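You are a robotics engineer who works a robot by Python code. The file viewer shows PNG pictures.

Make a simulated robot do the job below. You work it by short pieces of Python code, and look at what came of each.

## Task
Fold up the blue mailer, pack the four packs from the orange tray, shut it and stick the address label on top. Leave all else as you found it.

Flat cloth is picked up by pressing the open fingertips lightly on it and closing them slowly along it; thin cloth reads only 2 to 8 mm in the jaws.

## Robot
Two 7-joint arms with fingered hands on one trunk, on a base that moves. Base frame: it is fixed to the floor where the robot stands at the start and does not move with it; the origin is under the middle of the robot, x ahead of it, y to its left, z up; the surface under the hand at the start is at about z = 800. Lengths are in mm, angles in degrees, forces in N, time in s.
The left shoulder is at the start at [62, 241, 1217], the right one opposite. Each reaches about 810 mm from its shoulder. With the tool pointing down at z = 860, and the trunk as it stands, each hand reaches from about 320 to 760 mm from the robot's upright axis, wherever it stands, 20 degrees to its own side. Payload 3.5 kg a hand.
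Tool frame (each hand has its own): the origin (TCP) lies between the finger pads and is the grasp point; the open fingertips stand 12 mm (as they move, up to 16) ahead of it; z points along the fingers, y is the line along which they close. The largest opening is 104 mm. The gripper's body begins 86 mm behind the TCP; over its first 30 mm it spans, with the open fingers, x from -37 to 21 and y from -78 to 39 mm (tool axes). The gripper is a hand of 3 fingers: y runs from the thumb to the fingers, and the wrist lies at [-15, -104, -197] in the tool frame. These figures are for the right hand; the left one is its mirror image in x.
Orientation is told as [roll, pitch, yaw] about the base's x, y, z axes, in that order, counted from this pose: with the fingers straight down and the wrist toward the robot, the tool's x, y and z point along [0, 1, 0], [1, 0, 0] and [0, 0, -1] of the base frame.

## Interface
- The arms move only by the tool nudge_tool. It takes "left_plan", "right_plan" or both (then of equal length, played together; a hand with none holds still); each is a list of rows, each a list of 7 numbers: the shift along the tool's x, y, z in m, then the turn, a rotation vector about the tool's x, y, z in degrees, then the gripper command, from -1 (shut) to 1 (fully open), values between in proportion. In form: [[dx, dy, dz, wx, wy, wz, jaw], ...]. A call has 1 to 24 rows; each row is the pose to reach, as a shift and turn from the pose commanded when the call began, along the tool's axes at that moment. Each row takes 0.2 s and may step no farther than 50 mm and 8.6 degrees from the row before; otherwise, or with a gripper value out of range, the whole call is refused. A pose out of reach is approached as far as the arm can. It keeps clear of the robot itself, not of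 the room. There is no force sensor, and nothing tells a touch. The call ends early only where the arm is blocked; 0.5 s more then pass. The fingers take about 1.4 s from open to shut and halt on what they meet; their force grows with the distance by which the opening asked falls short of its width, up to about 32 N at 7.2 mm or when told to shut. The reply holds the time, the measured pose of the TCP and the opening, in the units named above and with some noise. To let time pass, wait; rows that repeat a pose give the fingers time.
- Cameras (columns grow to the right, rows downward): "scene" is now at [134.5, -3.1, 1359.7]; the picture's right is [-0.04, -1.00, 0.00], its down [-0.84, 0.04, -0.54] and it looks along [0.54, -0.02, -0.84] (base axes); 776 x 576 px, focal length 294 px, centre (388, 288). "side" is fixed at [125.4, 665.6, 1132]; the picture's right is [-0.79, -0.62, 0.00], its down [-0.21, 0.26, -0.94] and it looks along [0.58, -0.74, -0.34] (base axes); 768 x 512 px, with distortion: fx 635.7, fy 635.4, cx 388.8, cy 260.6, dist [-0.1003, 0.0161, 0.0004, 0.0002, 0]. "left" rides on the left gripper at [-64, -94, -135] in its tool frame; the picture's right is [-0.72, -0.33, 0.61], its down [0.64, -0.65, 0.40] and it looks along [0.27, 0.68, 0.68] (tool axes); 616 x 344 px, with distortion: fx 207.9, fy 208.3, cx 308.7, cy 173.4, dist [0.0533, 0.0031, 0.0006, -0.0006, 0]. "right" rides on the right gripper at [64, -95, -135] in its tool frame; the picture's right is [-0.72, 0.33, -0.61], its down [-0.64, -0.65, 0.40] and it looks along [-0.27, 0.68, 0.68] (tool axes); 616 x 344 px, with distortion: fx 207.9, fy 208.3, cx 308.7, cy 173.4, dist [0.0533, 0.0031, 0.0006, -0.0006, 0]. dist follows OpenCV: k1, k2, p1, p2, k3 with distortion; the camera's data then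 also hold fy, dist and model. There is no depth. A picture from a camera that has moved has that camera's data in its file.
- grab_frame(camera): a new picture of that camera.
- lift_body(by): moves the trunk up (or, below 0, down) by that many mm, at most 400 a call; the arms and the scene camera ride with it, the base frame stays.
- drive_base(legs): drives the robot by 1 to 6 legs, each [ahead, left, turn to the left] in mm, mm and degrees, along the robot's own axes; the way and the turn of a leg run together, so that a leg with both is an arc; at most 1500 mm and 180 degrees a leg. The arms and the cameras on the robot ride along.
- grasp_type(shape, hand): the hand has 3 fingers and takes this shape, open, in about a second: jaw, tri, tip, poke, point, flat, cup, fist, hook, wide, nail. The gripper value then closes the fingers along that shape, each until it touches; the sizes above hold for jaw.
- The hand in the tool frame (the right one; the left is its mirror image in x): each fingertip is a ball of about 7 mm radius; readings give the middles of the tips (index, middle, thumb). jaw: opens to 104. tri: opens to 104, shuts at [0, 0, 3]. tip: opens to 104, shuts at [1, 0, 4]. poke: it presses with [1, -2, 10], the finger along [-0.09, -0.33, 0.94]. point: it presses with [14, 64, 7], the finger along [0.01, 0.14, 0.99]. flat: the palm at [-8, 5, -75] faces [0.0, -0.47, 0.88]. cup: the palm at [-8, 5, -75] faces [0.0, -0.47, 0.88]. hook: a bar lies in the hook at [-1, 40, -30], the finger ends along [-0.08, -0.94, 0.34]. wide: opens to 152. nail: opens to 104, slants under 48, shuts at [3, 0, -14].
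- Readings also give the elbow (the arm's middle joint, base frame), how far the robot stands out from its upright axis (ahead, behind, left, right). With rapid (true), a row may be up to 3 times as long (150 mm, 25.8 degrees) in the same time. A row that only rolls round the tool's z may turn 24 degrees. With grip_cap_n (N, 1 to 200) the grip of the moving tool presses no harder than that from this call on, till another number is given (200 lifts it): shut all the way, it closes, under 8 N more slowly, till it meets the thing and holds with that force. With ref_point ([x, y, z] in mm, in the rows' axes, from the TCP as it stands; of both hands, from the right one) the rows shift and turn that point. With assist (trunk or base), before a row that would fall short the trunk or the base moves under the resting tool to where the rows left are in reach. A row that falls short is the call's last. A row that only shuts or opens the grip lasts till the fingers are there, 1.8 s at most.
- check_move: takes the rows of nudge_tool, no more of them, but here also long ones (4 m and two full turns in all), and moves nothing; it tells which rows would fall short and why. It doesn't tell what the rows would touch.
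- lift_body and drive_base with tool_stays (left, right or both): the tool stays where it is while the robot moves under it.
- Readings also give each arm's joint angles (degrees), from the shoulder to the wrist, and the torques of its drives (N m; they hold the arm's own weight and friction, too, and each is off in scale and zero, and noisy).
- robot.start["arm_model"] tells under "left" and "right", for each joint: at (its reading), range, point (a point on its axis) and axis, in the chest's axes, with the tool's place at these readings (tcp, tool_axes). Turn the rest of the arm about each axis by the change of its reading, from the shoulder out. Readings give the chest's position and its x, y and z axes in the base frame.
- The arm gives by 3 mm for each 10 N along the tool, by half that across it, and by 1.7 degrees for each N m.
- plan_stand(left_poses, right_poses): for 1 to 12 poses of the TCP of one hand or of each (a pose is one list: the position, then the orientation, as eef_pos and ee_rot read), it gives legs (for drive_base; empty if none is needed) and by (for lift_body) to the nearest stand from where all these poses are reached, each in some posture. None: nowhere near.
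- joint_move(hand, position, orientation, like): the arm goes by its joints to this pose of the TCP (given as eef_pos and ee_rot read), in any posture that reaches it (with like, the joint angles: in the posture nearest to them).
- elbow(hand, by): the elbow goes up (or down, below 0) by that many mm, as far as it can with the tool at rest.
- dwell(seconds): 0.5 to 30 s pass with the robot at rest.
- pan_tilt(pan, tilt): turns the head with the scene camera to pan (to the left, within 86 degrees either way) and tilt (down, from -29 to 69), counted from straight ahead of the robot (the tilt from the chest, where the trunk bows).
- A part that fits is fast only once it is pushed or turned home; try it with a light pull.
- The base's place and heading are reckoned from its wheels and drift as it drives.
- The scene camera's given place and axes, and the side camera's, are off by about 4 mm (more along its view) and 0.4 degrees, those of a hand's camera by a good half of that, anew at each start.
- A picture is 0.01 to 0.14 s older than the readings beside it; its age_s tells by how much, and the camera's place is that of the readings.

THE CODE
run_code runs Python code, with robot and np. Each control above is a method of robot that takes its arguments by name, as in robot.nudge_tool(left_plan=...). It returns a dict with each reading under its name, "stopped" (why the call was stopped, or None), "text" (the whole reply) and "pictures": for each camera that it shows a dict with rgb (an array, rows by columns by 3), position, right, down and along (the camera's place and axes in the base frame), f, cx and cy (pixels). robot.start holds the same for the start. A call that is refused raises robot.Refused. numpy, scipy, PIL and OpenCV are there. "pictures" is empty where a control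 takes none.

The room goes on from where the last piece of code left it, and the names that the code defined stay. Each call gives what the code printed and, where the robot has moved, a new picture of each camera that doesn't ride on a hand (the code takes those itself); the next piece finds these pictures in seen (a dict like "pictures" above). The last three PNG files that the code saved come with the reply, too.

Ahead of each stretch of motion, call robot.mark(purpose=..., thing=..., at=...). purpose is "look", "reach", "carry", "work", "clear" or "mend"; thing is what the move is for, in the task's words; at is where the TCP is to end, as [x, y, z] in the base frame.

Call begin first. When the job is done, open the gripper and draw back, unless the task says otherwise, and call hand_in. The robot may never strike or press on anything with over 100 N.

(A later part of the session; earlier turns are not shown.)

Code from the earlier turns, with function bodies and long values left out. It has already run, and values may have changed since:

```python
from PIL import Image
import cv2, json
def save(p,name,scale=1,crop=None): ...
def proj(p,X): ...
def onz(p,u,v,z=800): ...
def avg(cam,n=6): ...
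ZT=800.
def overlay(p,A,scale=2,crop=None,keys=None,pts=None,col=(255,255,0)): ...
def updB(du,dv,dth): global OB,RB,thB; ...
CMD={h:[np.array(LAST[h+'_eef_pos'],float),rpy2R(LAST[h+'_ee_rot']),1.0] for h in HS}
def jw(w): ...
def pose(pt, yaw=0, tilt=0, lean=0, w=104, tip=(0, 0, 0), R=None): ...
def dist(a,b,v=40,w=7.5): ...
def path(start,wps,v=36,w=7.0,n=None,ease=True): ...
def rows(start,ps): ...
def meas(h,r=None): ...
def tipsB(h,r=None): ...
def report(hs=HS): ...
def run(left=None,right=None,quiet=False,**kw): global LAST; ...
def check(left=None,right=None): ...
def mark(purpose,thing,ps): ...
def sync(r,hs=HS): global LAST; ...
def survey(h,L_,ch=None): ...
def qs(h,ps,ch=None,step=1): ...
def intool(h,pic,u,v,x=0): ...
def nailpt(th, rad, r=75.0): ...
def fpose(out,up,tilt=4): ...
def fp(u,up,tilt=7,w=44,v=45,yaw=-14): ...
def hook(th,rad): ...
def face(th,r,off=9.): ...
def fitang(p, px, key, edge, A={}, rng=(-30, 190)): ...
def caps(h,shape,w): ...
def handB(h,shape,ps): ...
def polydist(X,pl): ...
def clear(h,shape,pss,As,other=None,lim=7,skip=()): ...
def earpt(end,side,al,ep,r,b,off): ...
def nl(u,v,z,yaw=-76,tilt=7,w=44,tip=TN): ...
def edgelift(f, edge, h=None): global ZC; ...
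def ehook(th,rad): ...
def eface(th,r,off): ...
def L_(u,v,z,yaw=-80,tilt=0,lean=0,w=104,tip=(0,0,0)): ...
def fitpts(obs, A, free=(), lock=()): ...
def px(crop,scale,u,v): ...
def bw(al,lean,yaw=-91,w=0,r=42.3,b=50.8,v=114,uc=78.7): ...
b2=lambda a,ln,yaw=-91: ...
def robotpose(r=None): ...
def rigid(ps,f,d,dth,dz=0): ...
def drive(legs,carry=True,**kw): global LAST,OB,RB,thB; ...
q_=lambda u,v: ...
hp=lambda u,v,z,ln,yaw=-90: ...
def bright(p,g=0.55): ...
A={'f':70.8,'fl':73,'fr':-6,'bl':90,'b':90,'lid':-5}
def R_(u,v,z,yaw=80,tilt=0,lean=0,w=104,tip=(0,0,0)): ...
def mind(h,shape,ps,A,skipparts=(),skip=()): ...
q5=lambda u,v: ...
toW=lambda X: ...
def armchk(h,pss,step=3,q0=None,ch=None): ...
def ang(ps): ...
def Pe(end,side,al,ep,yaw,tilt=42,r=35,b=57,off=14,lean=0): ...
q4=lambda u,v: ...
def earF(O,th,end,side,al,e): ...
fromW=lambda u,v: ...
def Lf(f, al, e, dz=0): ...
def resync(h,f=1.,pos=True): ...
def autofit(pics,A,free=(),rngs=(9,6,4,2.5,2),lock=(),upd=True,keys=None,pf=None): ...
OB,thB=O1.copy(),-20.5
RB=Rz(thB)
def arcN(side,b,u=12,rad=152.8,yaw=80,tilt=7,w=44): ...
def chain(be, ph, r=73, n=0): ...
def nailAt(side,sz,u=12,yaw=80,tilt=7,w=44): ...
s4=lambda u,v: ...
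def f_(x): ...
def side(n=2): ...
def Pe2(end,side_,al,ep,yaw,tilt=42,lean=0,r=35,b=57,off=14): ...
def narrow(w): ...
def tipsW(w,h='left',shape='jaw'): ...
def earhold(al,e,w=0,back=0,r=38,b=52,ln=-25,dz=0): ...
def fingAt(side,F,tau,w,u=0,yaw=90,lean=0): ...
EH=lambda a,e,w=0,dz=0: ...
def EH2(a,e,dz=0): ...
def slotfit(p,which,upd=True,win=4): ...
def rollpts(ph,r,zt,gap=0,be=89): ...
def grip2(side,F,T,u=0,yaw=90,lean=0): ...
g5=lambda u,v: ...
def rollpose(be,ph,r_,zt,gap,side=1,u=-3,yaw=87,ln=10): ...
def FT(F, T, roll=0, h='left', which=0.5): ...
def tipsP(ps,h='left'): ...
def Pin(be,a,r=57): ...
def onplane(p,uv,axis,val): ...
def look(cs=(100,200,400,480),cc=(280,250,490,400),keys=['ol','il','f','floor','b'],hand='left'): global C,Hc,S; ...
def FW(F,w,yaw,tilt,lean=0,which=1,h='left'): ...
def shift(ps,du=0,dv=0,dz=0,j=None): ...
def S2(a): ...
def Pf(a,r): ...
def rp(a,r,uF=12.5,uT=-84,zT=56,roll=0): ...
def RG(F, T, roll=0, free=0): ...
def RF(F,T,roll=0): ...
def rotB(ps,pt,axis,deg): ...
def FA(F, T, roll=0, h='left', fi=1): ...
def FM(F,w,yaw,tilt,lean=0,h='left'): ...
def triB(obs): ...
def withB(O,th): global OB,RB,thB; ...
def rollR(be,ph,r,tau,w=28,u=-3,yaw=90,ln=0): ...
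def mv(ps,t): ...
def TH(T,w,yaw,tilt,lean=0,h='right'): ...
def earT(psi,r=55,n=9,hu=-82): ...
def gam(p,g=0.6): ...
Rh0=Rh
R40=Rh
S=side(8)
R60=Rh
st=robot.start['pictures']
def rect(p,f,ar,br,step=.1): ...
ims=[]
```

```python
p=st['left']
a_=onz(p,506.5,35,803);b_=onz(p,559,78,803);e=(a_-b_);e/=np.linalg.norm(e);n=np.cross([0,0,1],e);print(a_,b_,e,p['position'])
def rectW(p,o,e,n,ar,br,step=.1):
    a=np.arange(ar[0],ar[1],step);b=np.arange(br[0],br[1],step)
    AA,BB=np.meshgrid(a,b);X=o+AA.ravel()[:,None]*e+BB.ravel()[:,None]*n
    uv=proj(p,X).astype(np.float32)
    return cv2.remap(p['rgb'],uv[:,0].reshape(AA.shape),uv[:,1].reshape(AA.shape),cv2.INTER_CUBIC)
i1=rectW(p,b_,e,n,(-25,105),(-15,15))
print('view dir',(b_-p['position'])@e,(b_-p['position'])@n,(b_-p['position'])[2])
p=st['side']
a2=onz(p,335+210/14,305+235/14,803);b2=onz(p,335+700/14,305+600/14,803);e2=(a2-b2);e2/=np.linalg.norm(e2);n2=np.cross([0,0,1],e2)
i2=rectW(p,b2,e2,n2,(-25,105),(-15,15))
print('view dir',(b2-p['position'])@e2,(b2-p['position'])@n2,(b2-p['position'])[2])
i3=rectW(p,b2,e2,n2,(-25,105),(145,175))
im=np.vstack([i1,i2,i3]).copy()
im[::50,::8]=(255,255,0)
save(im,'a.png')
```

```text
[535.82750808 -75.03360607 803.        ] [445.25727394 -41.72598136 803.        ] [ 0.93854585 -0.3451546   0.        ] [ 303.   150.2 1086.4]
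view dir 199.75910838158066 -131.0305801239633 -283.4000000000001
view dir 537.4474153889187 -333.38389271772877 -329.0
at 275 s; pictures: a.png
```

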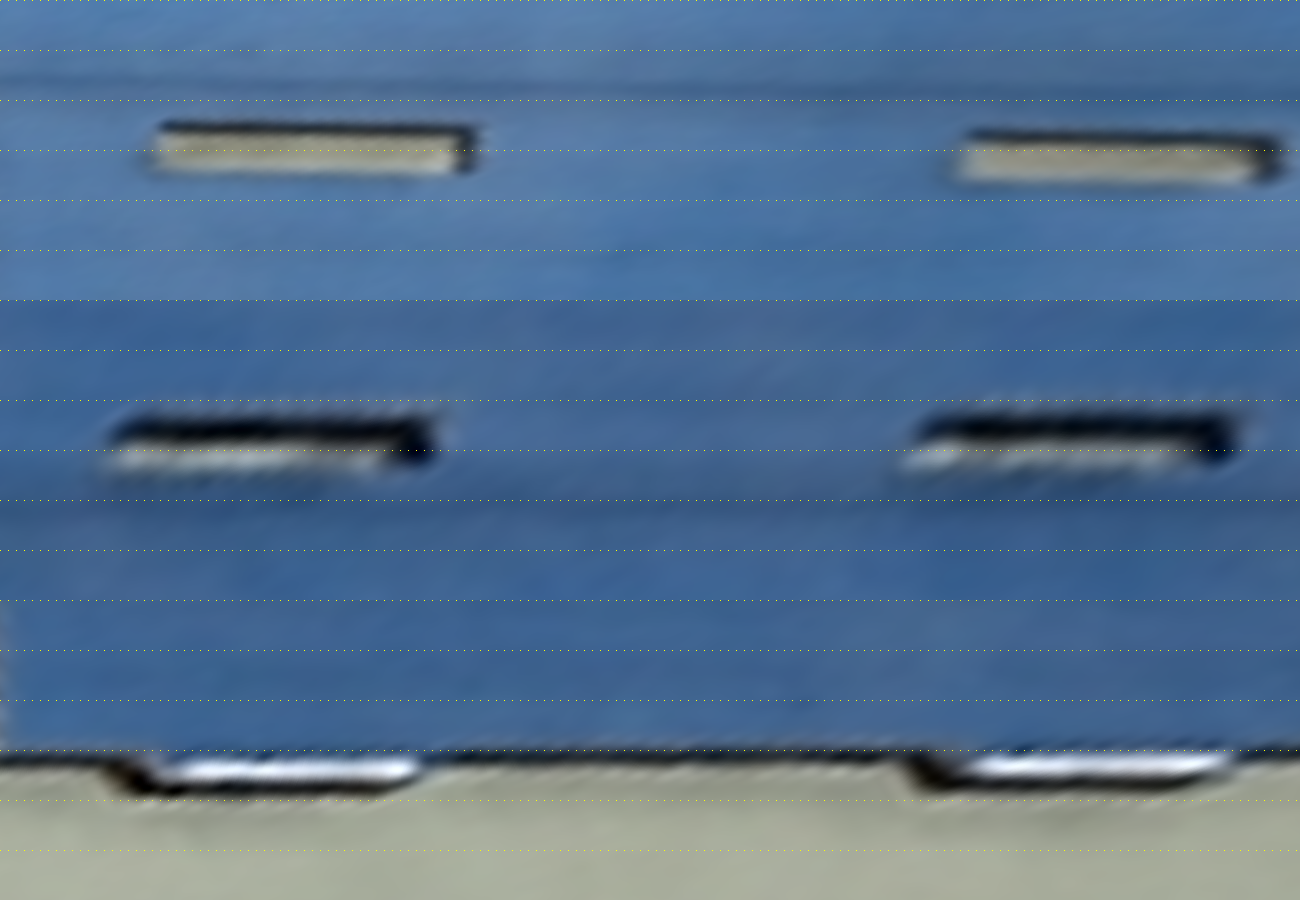

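```python
S60=S
def strip(pics,name='a.png',cr=(170,345,225,400),sc=8):
    save(np.hstack([np.array(Image.fromarray(gam(x)['rgb']).crop(cr).resize(((cr[2]-cr[0])*sc,(cr[3]-cr[1])*sc),Image.LANCZOS)) for x in pics]),name)
def foot(pics,name='b.png',sv=1):
    ims=[]
    for p in pics:
        im,a,b=rect(p,lambda u,z:np.c_[u,np.full_like(u,sv*112.),z],(-75,45),(15,-17),.1)
        g=(255*(im/255.)**.55).astype(np.uint8).copy()
        for z in (10,0,-10): g[int((15-z)*10),::6]=(255,255,0)
        ims.append(g)
    save(np.vstack(ims),name)
ps=[shift(CMD['right'],dz=8),shift(CMD['right'],dz=17)]
run(right=ps)
S5=side(8);R5=avg('right',8)
run(left=[CMD['left']]*3,grip_cap_n=12)
S6=side(8);R6=avg('right',8)
strip([S60,S5,S6]);foot([R60,R5,R6])
```

```text
["right joints allow a turn about the tool's z of: [50.0, -70.0]"]
t 276.3
left tcp [  2.3 121.7  42.5] err [ 3.1 -2.7  6.6] rot [-0.6 -0.4 -0.2] w 10.4 tips [[-3.5, 107.9, 39.9], [12.8, 108.1, 39.7], [1.1, 125.2, 41.9]] q [51.0, 40.0, -64.0, 80.0, 95.0, -66.0, -73.0]
right tcp [-58.8 112.8  90.8] err [ 0.  -0.3  4.7] rot [ 0.2 -0.2  0.3] w 0.0 tips [[-65.6, 115.0, 86.0], [-48.0, 113.0, 88.8], [-58.0, 108.9, 86.1]] q [47.0, 0.0, -69.0, 85.0, 46.0, -57.0, -13.0]
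["left joints allow a turn about the tool's z of: [120.0, -70.0]"]
t 278.4
left tcp [  2.  121.2  41.2] err [ 2.8 -3.2  5.3] rot [-0.6 -0.4 -0.3] w 11.8 tips [[-4.0, 107.9, 38.1], [12.5, 107.7, 38.4], [2.0, 126.3, 39.3]] q [51.0, 39.0, -64.0, 80.0, 95.0, -66.0, -73.0]
right tcp [-58.9 112.8  90.4] err [-0.1 -0.3  4.3] rot [ 0.1 -0.1  0.3] w 0.0 tips [[-65.2, 115.9, 86.3], [-47.9, 112.3, 89.1], [-57.0, 108.1, 87.7]] q [47.0, -0.0, -69.0, 85.0, 46.0, -57.0, -13.0]
at 278 s; pictures: scene, side, a.png, b.png
```

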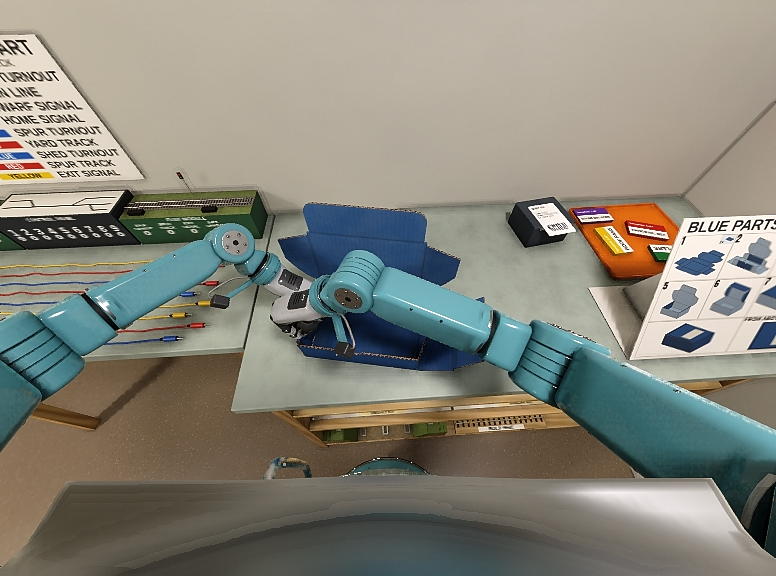

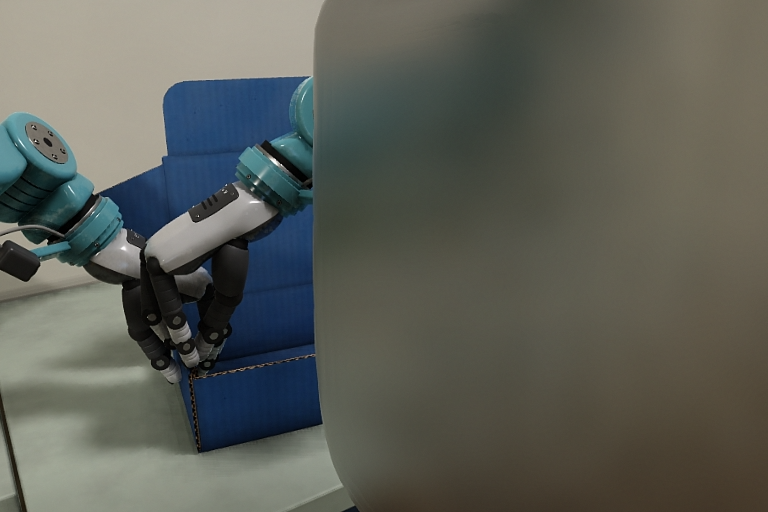

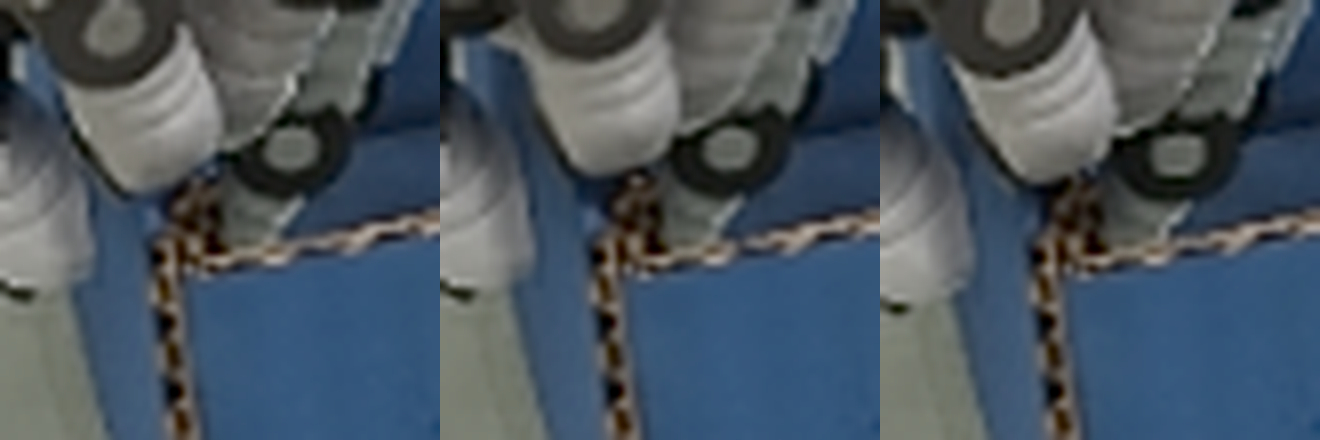

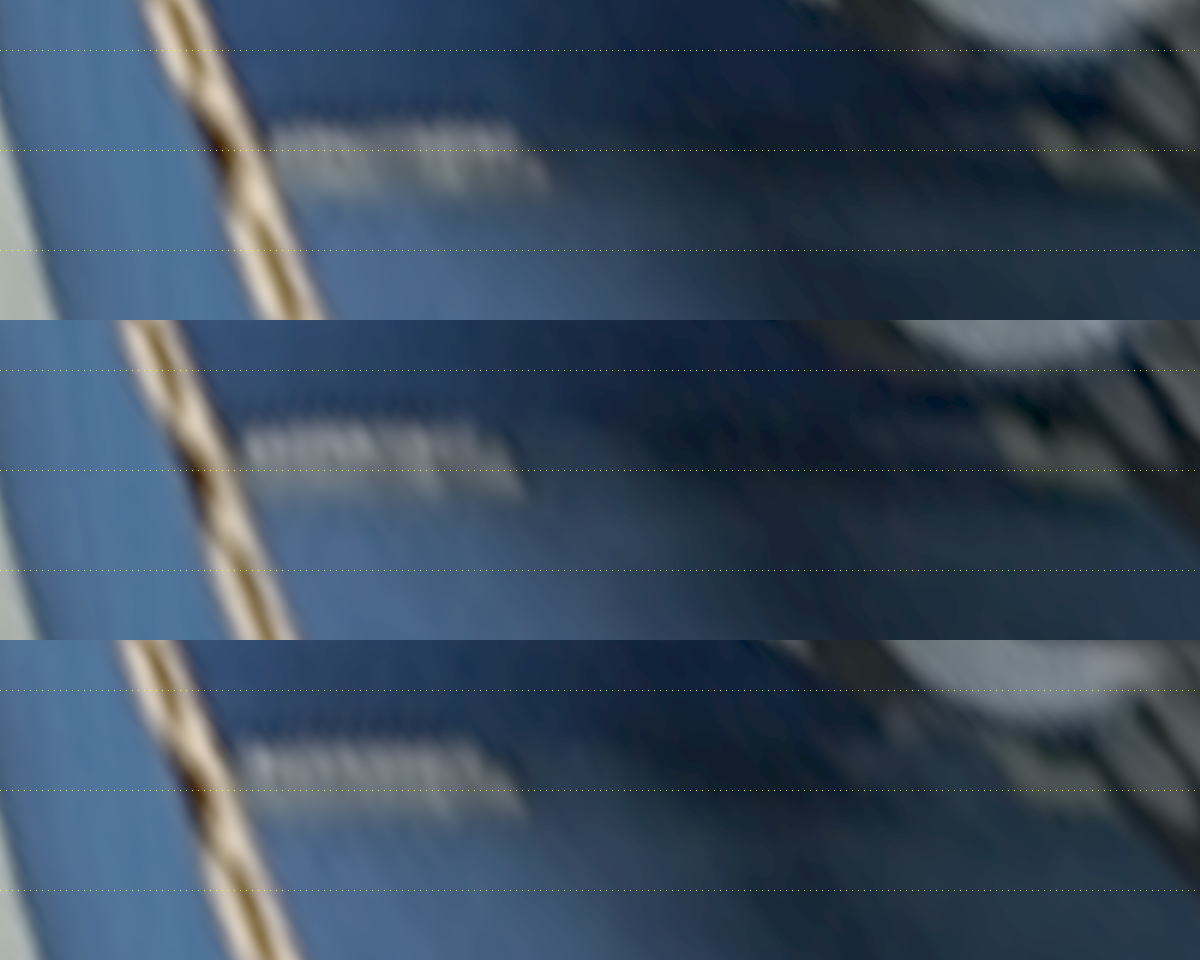

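```python
L1=shift(CMD['left'],du=2,dv=-2,dz=4);L2=shift(L1,j=jw(16))
run(left=[L1,L2,L2,L2],grip_cap_n=12)
S7=side(8);R7=avg('right',8)
strip([S60,S6,S7]);foot([R60,R6,R7]);save(gam(R7),'c.png',8,(225,180,345,310))
```

```text
["left joints allow a turn about the tool's z of: [120.0, -70.0]"]
t 280.2
left tcp [  3.5 119.6  38.4] err [ 2.3 -2.8 -1.5] rot [-0.4 -0.1 -0.4] w 15.7 tips [[-3.1, 104.2, 35.1], [14.5, 103.0, 35.7], [3.2, 127.1, 36.4]] q [51.0, 39.0, -64.0, 80.0, 94.0, -66.0, -73.0]
right tcp [-58.8 113.1  90.4] err [ 0.  -0.1  4.3] rot [ 0.1 -0.1  0.3] w 0.0 tips [[-64.2, 116.7, 87.1], [-47.9, 112.6, 89.1], [-56.9, 108.3, 87.7]] q [47.0, 0.0, -69.0, 85.0, 46.0, -57.0, -13.0]
at 280 s; pictures: scene, side, a.png, b.png, c.png
```

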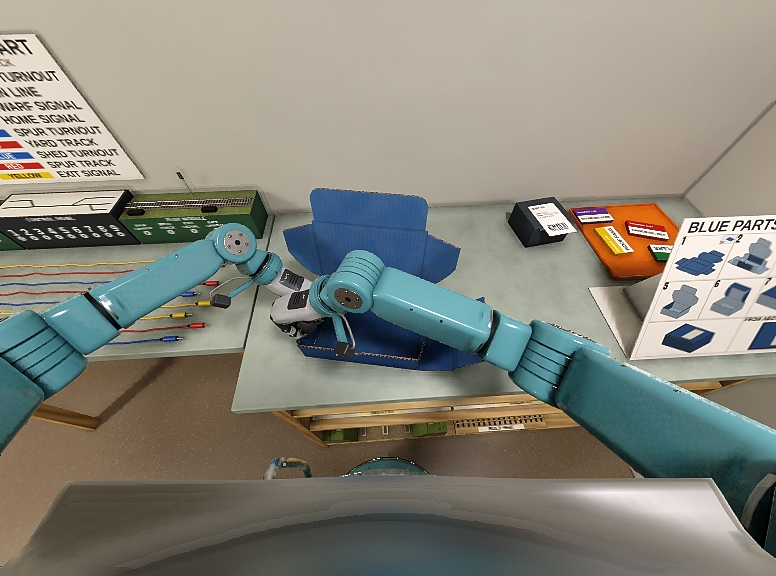

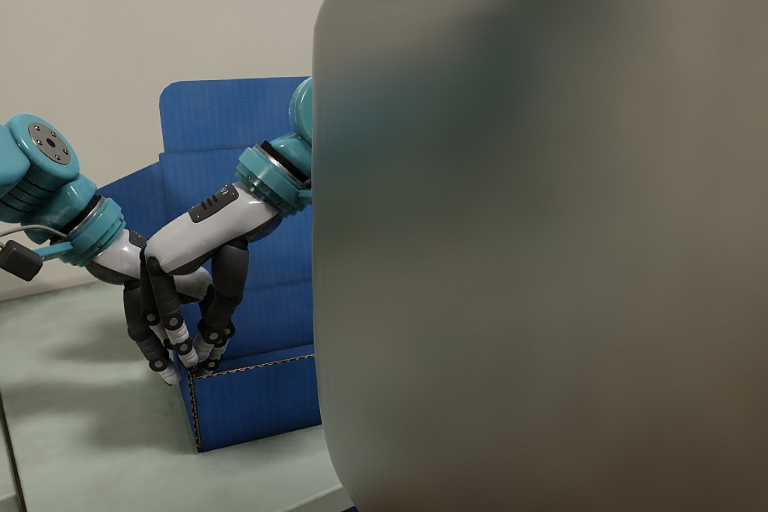

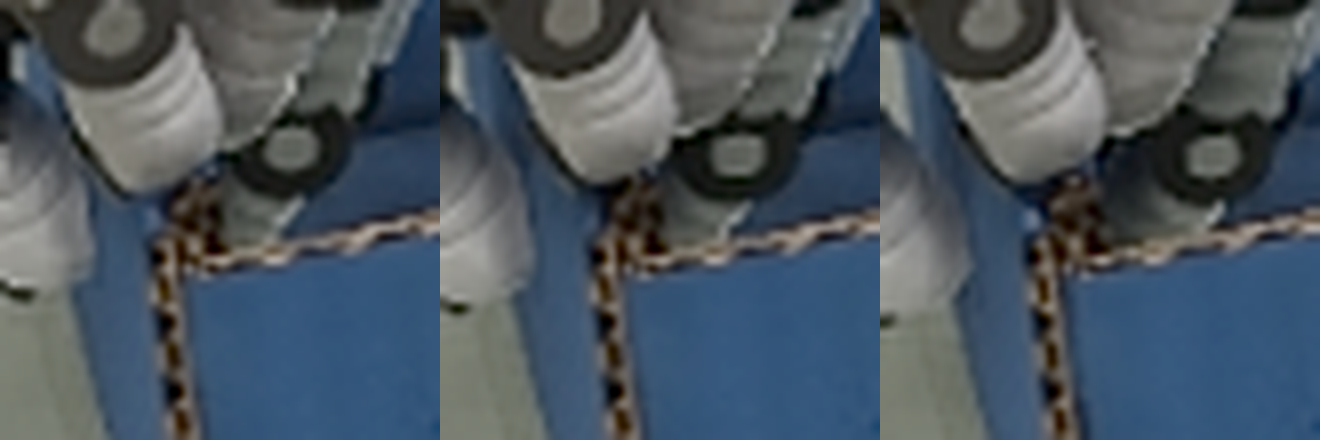

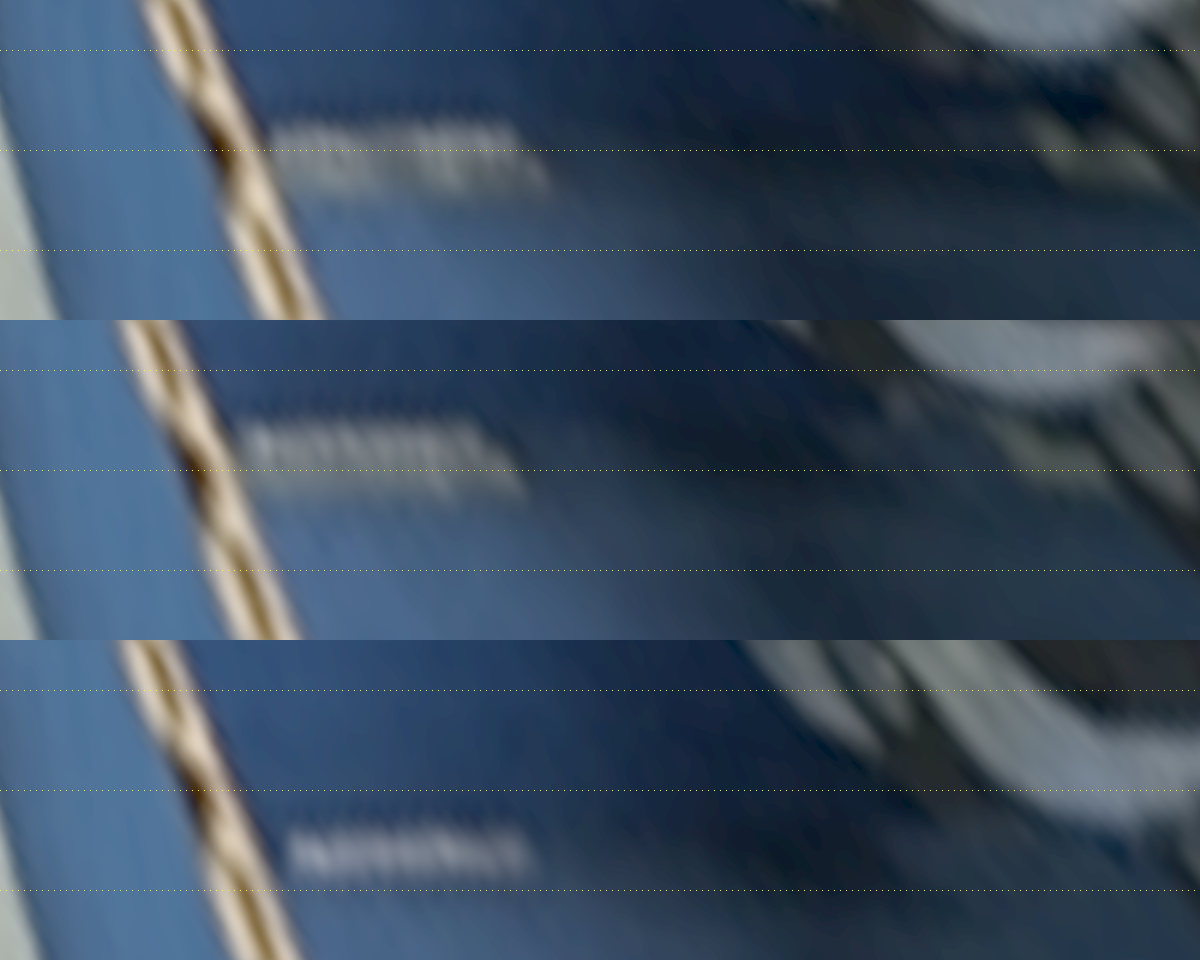

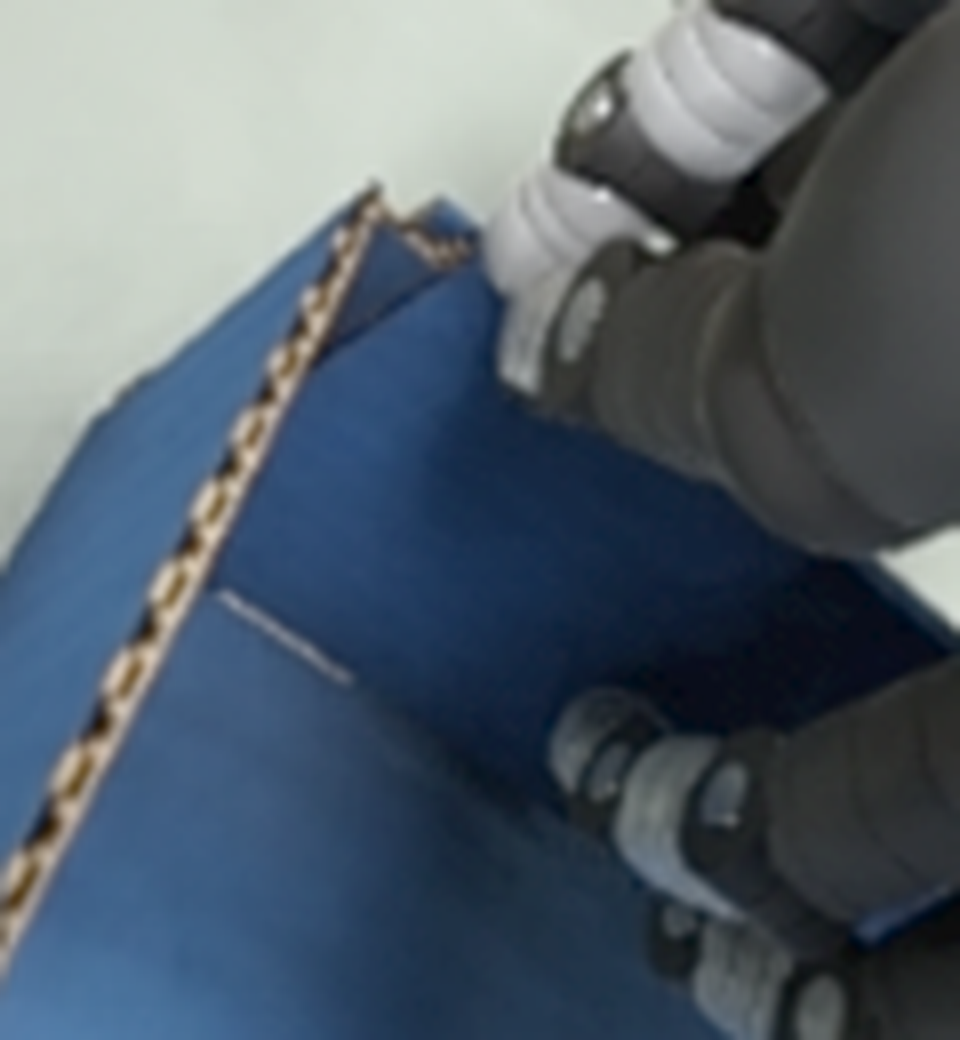

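```python
C=avg('scene',6);Hc=avg('left',6)
for S_ in (S60,S7):
    A2=dict(A);x=autofit([S_],A2,free=('b',),keys=['lid','tuck','dl'],lock=(0,1,2),upd=False)
x=autofit([C],A,free=('b','dr'),keys=['lid','tuck','dl','dr'],lock=(0,1,2),upd=False)
x=autofit([C,S7,Hc,R7],A,free=('b','f','dr','dl','lid'),keys=['lid','tuck','dl','dr','f','floor'],upd=False)
save(overlay(C,A,4,(260,170,510,390),keys=['lid','tuck','dl','dr','f','floor']),'a.png')
save(overlay(Hc,A,5,(200,10,440,290),keys=['f','floor','ol']),'b.png')
```

```text
auto [ 0. -0. -0.] {'b': 97.3} n 29 med 0.17
auto [-0.  0.  0.] {'b': 90.3} n 20 med 0.35
auto [-0.  0.  0.] {'b': 81.3, 'dr': 4.6} n 97 med 0.14
auto [ 0.1 -1.4  0.2] {'b': 105.3, 'f': 86.8, 'dr': -20.5, 'dl': -17.6, 'lid': -25.3} n 282 med 0.43
at 280 s; pictures: a.png, b.png
```

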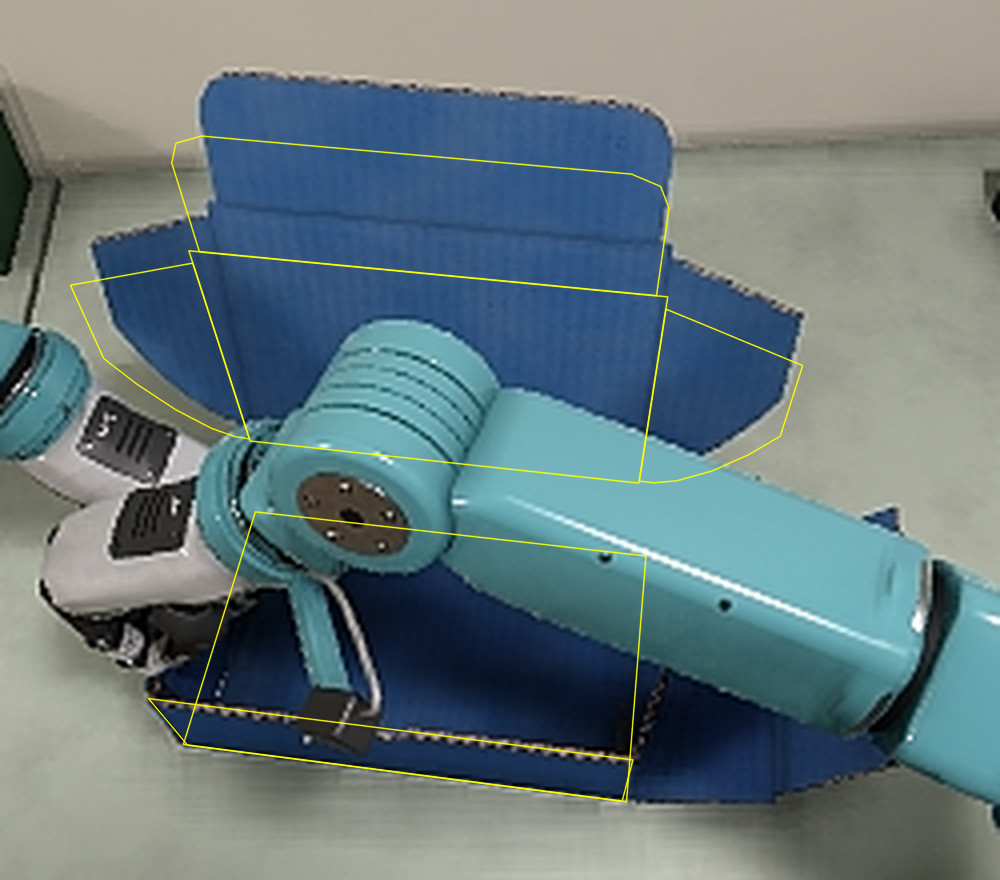

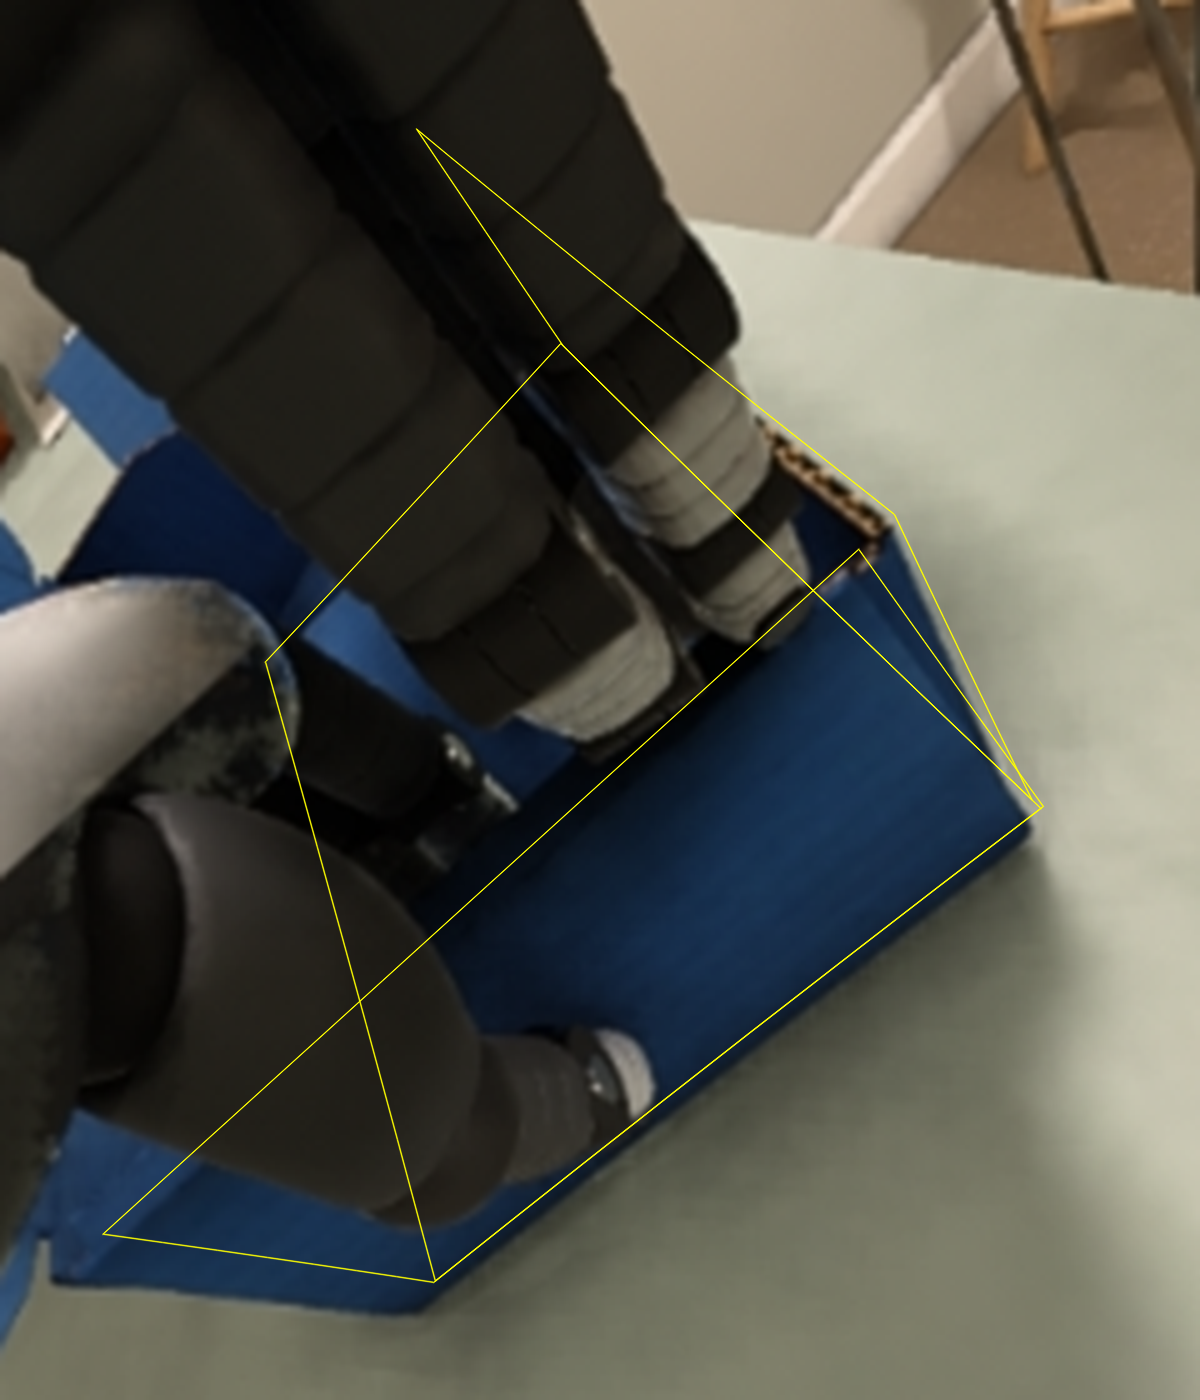

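```python
A['b']=81.3
resync('left')
L1=shift(CMD['left'],dv=0.8,j=-1)
Rr=shift(CMD['right'],dv=-1.0,dz=3)
mark('work','left side wall of the mailer',[L1])
run(left=[L1]*5,right=[Rr]*5,grip_cap_n=200)
S8=side(4);R8=avg('right',8)
strip([S60,S7,S8]);foot([R6,R7,R8])
```

```text
["left joints allow a turn about the tool's z of: [120.0, -70.0]", "right joints allow a turn about the tool's z of: [50.0, -70.0]"]
t 282.4
left tcp [  1.2 120.4  41. ] err [-2.3  0.   2.6] rot [-0.1  0.  -0. ] w 12.4 tips [[-6.5, 105.6, 37.9], [12.0, 104.7, 38.9], [0.6, 123.6, 39.5]] q [51.0, 39.0, -64.0, 80.0, 94.0, -66.0, -73.0]
right tcp [-57.8 111.7  92. ] err [ 1.1 -0.4  2.9] rot [-0.  -0.1  0.3] w 0.0 tips [[-64.7, 115.8, 88.9], [-47.8, 112.8, 89.3], [-57.8, 107.9, 89.1]] q [47.0, 0.0, -68.0, 86.0, 46.0, -57.0, -13.0]
at 282 s; pictures: scene, side, a.png, b.png
```

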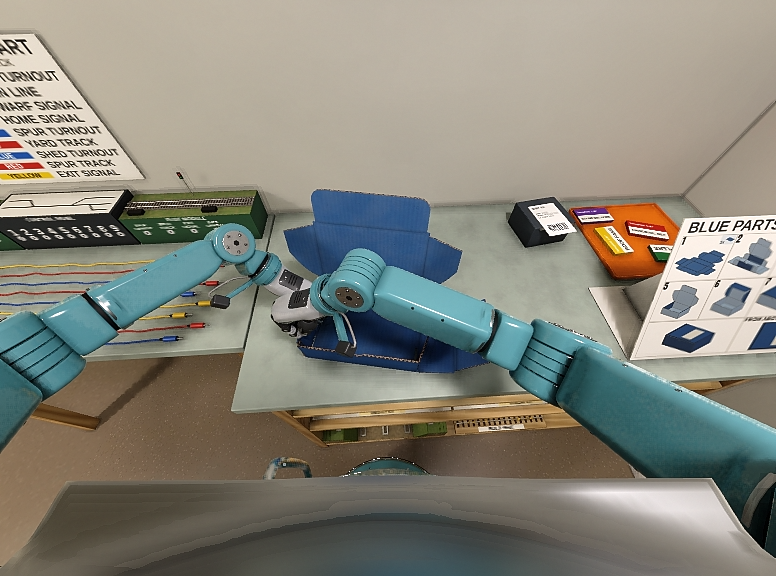

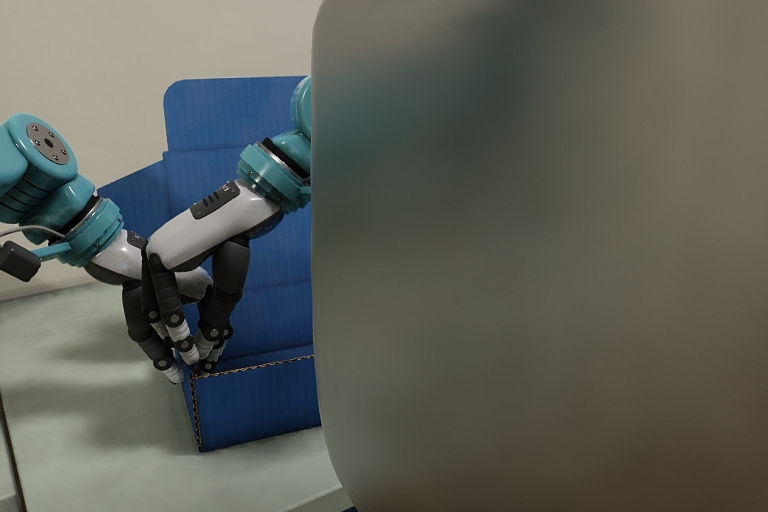

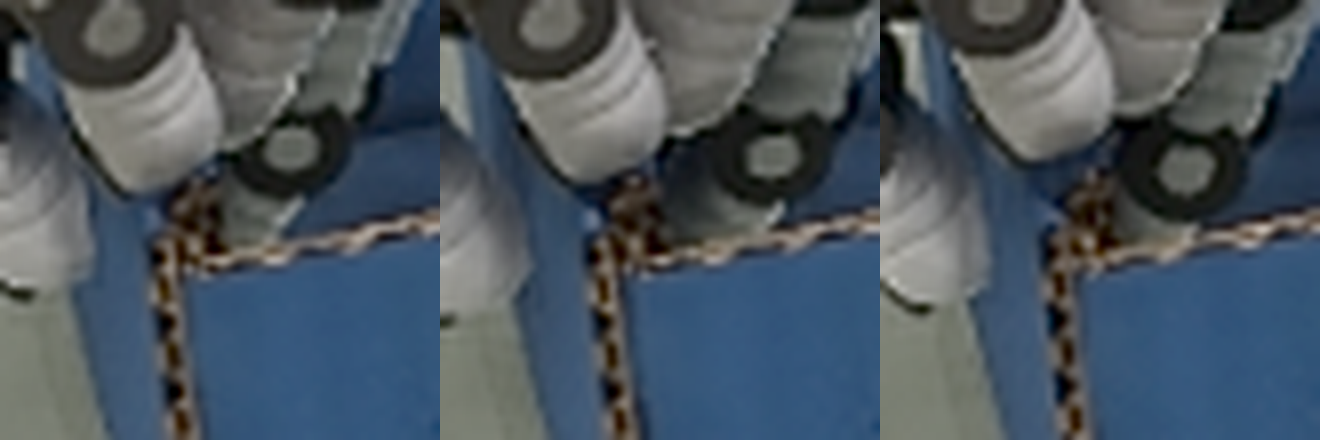

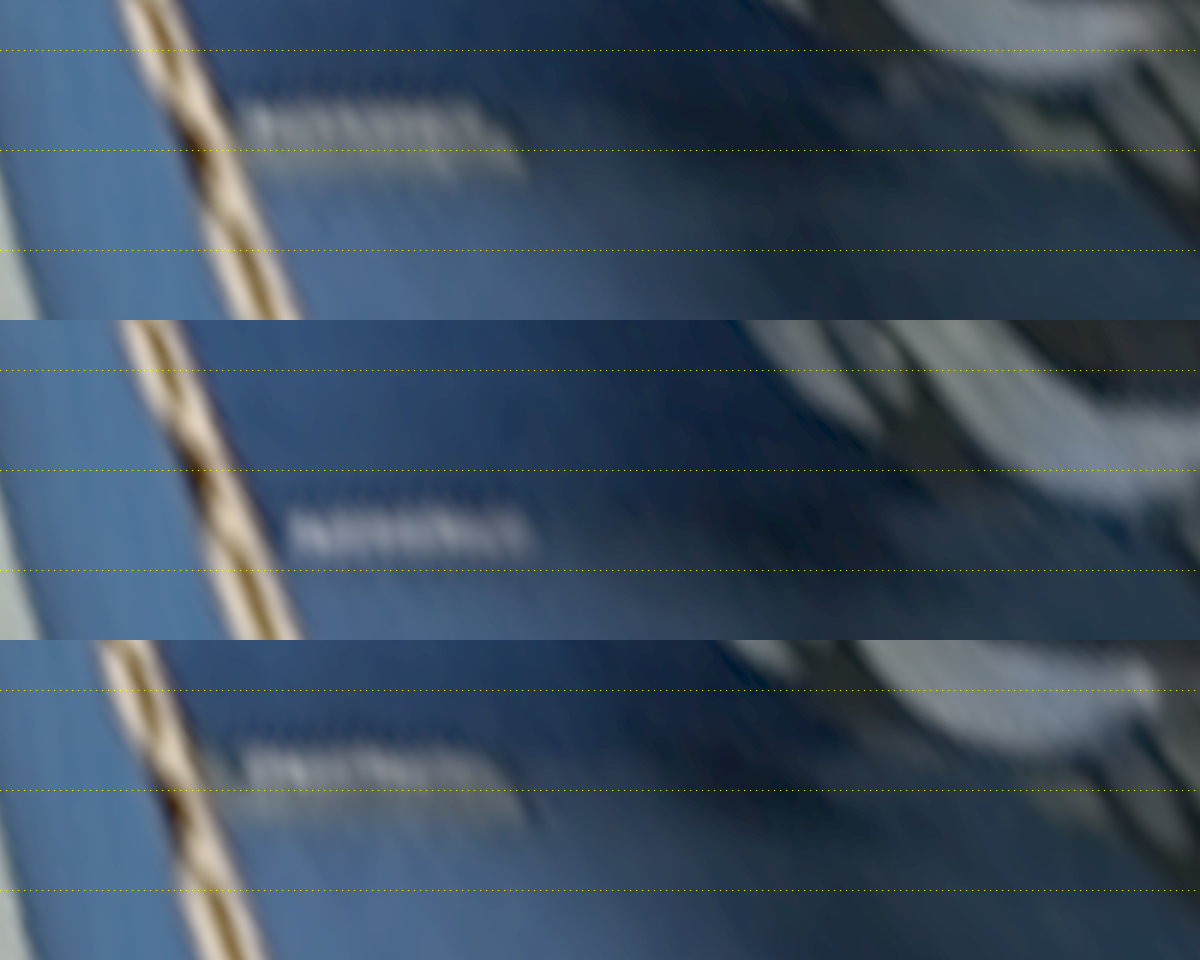

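```python
L1=shift(CMD['left'],du=-2,dz=-4)
run(left=[L1]*2,grip_cap_n=13,quiet=True)
R1=shift(CMD['right'],dv=-2.0,dz=1.5)
ps=[R1,shift(R1,dz=-4),shift(R1,dz=-9),shift(R1,dz=-14),shift(R1,dz=-18)]
run(right=ps)
S9=side(4);R9=avg('right',8)
strip([S60,S8,S9]);foot([R60,R8,R9])
```

```text
["left joints allow a turn about the tool's z of: [120.0, -70.0]"]
["right joints allow a turn about the tool's z of: [50.0, -70.0]"]
t 284.6
left tcp [  0.3 120.4  36.8] err [-1.2  0.   2.4] rot [-0.  -0.1 -0.1] w 13.5 tips [[-5.7, 105.8, 34.0], [11.1, 104.6, 34.6], [-1.2, 124.4, 35.6]] q [51.0, 39.0, -64.0, 80.0, 94.0, -66.0, -74.0]
right tcp [-58.5 112.5  89.1] err [ 0.4  2.3 16.5] rot [ 1.  -0.2  0.3] w 0.0 tips [[-64.8, 113.5, 85.1], [-48.5, 109.7, 88.3], [-58.1, 106.3, 84.8]] q [46.0, 0.0, -69.0, 85.0, 46.0, -55.0, -14.0]
at 285 s; pictures: scene, side, a.png, b.png
```

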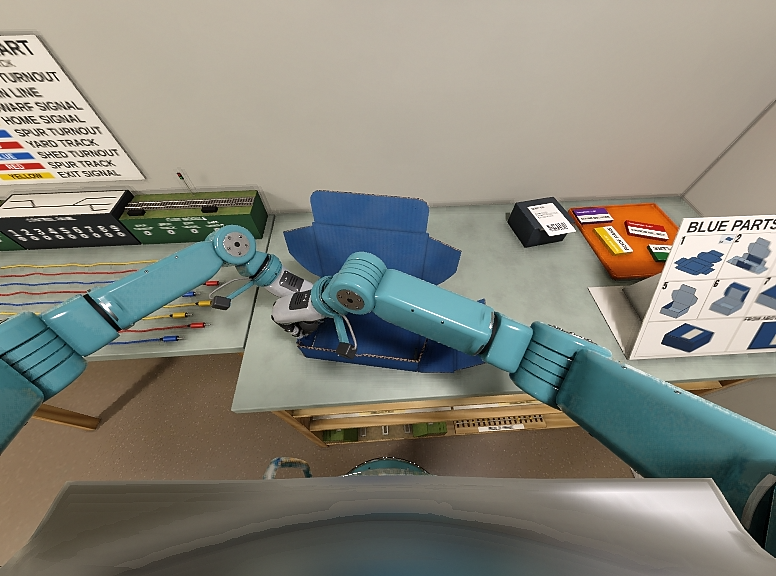

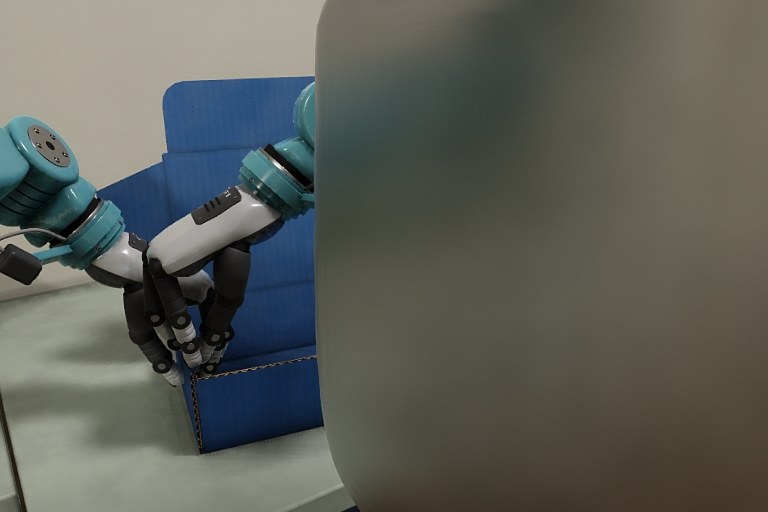

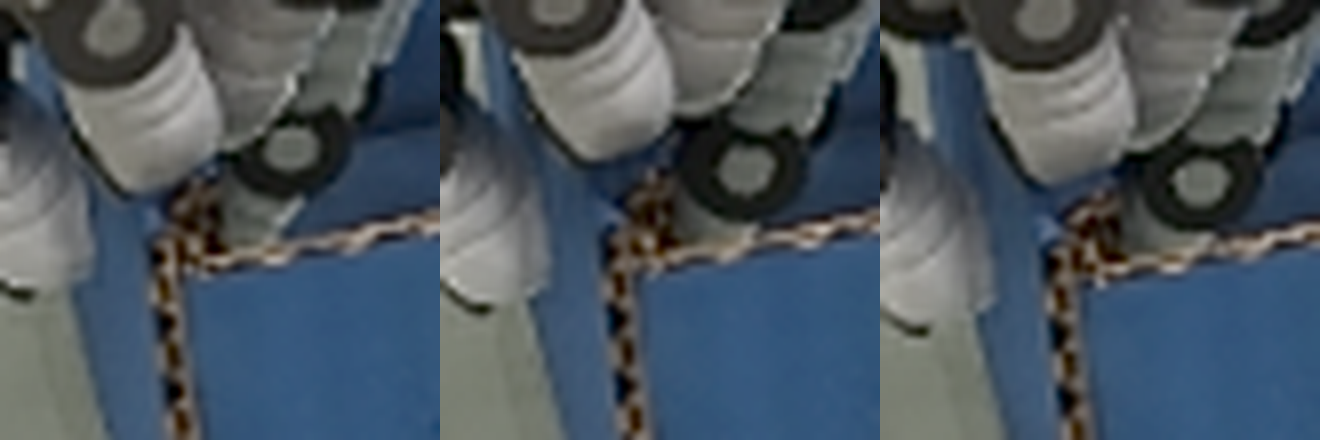

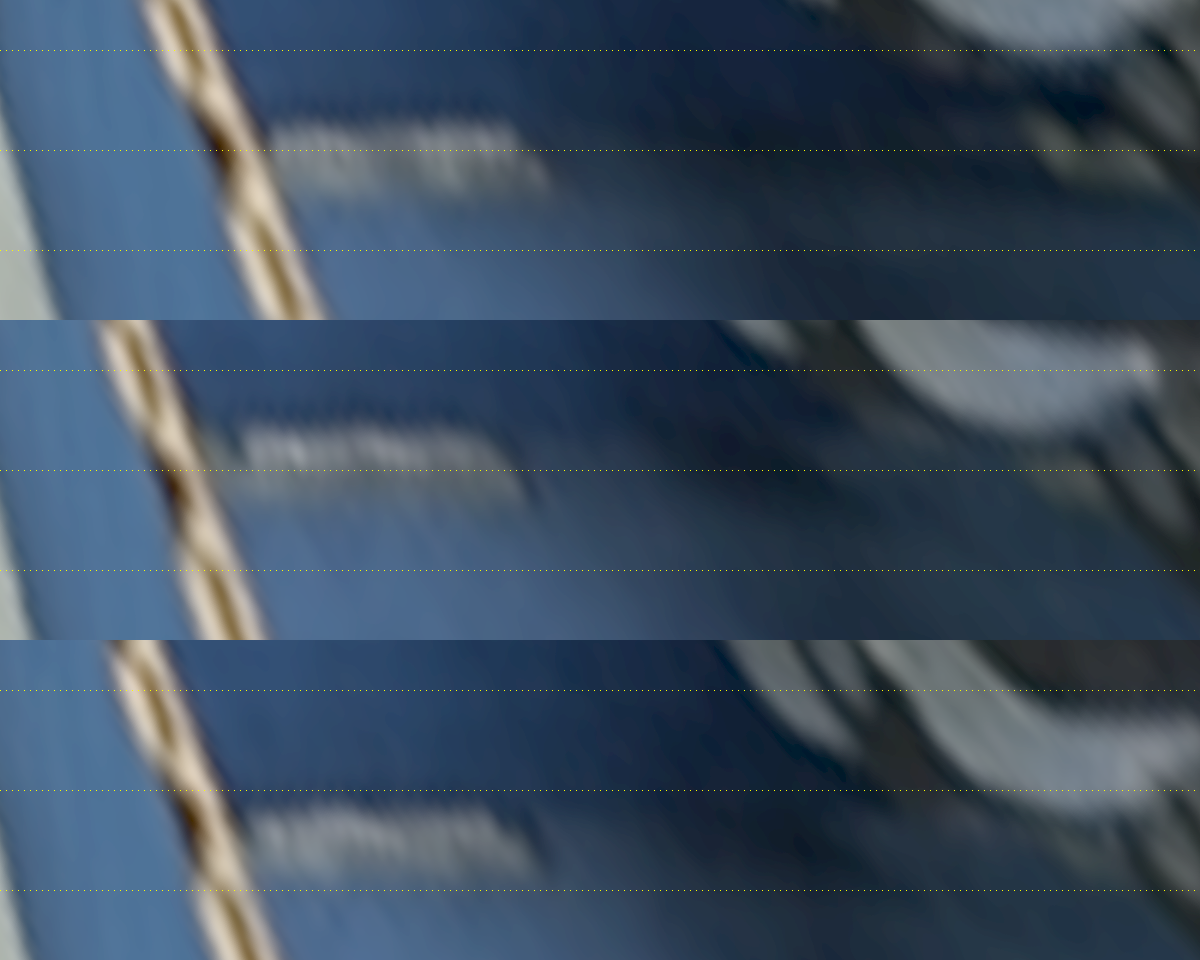

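```python
S9=side(20);Hc=avg('left',8);R9=avg('right',12)
strip([S5,S8,S9],cr=(182,357,210,385),sc=16)
save(gam(Hc),'b.png',6,(280,90,420,200))
save(gam(R9),'c.png',16,(262,195,312,240))
```

```text
at 285 s; pictures: a.png, b.png, c.png
```

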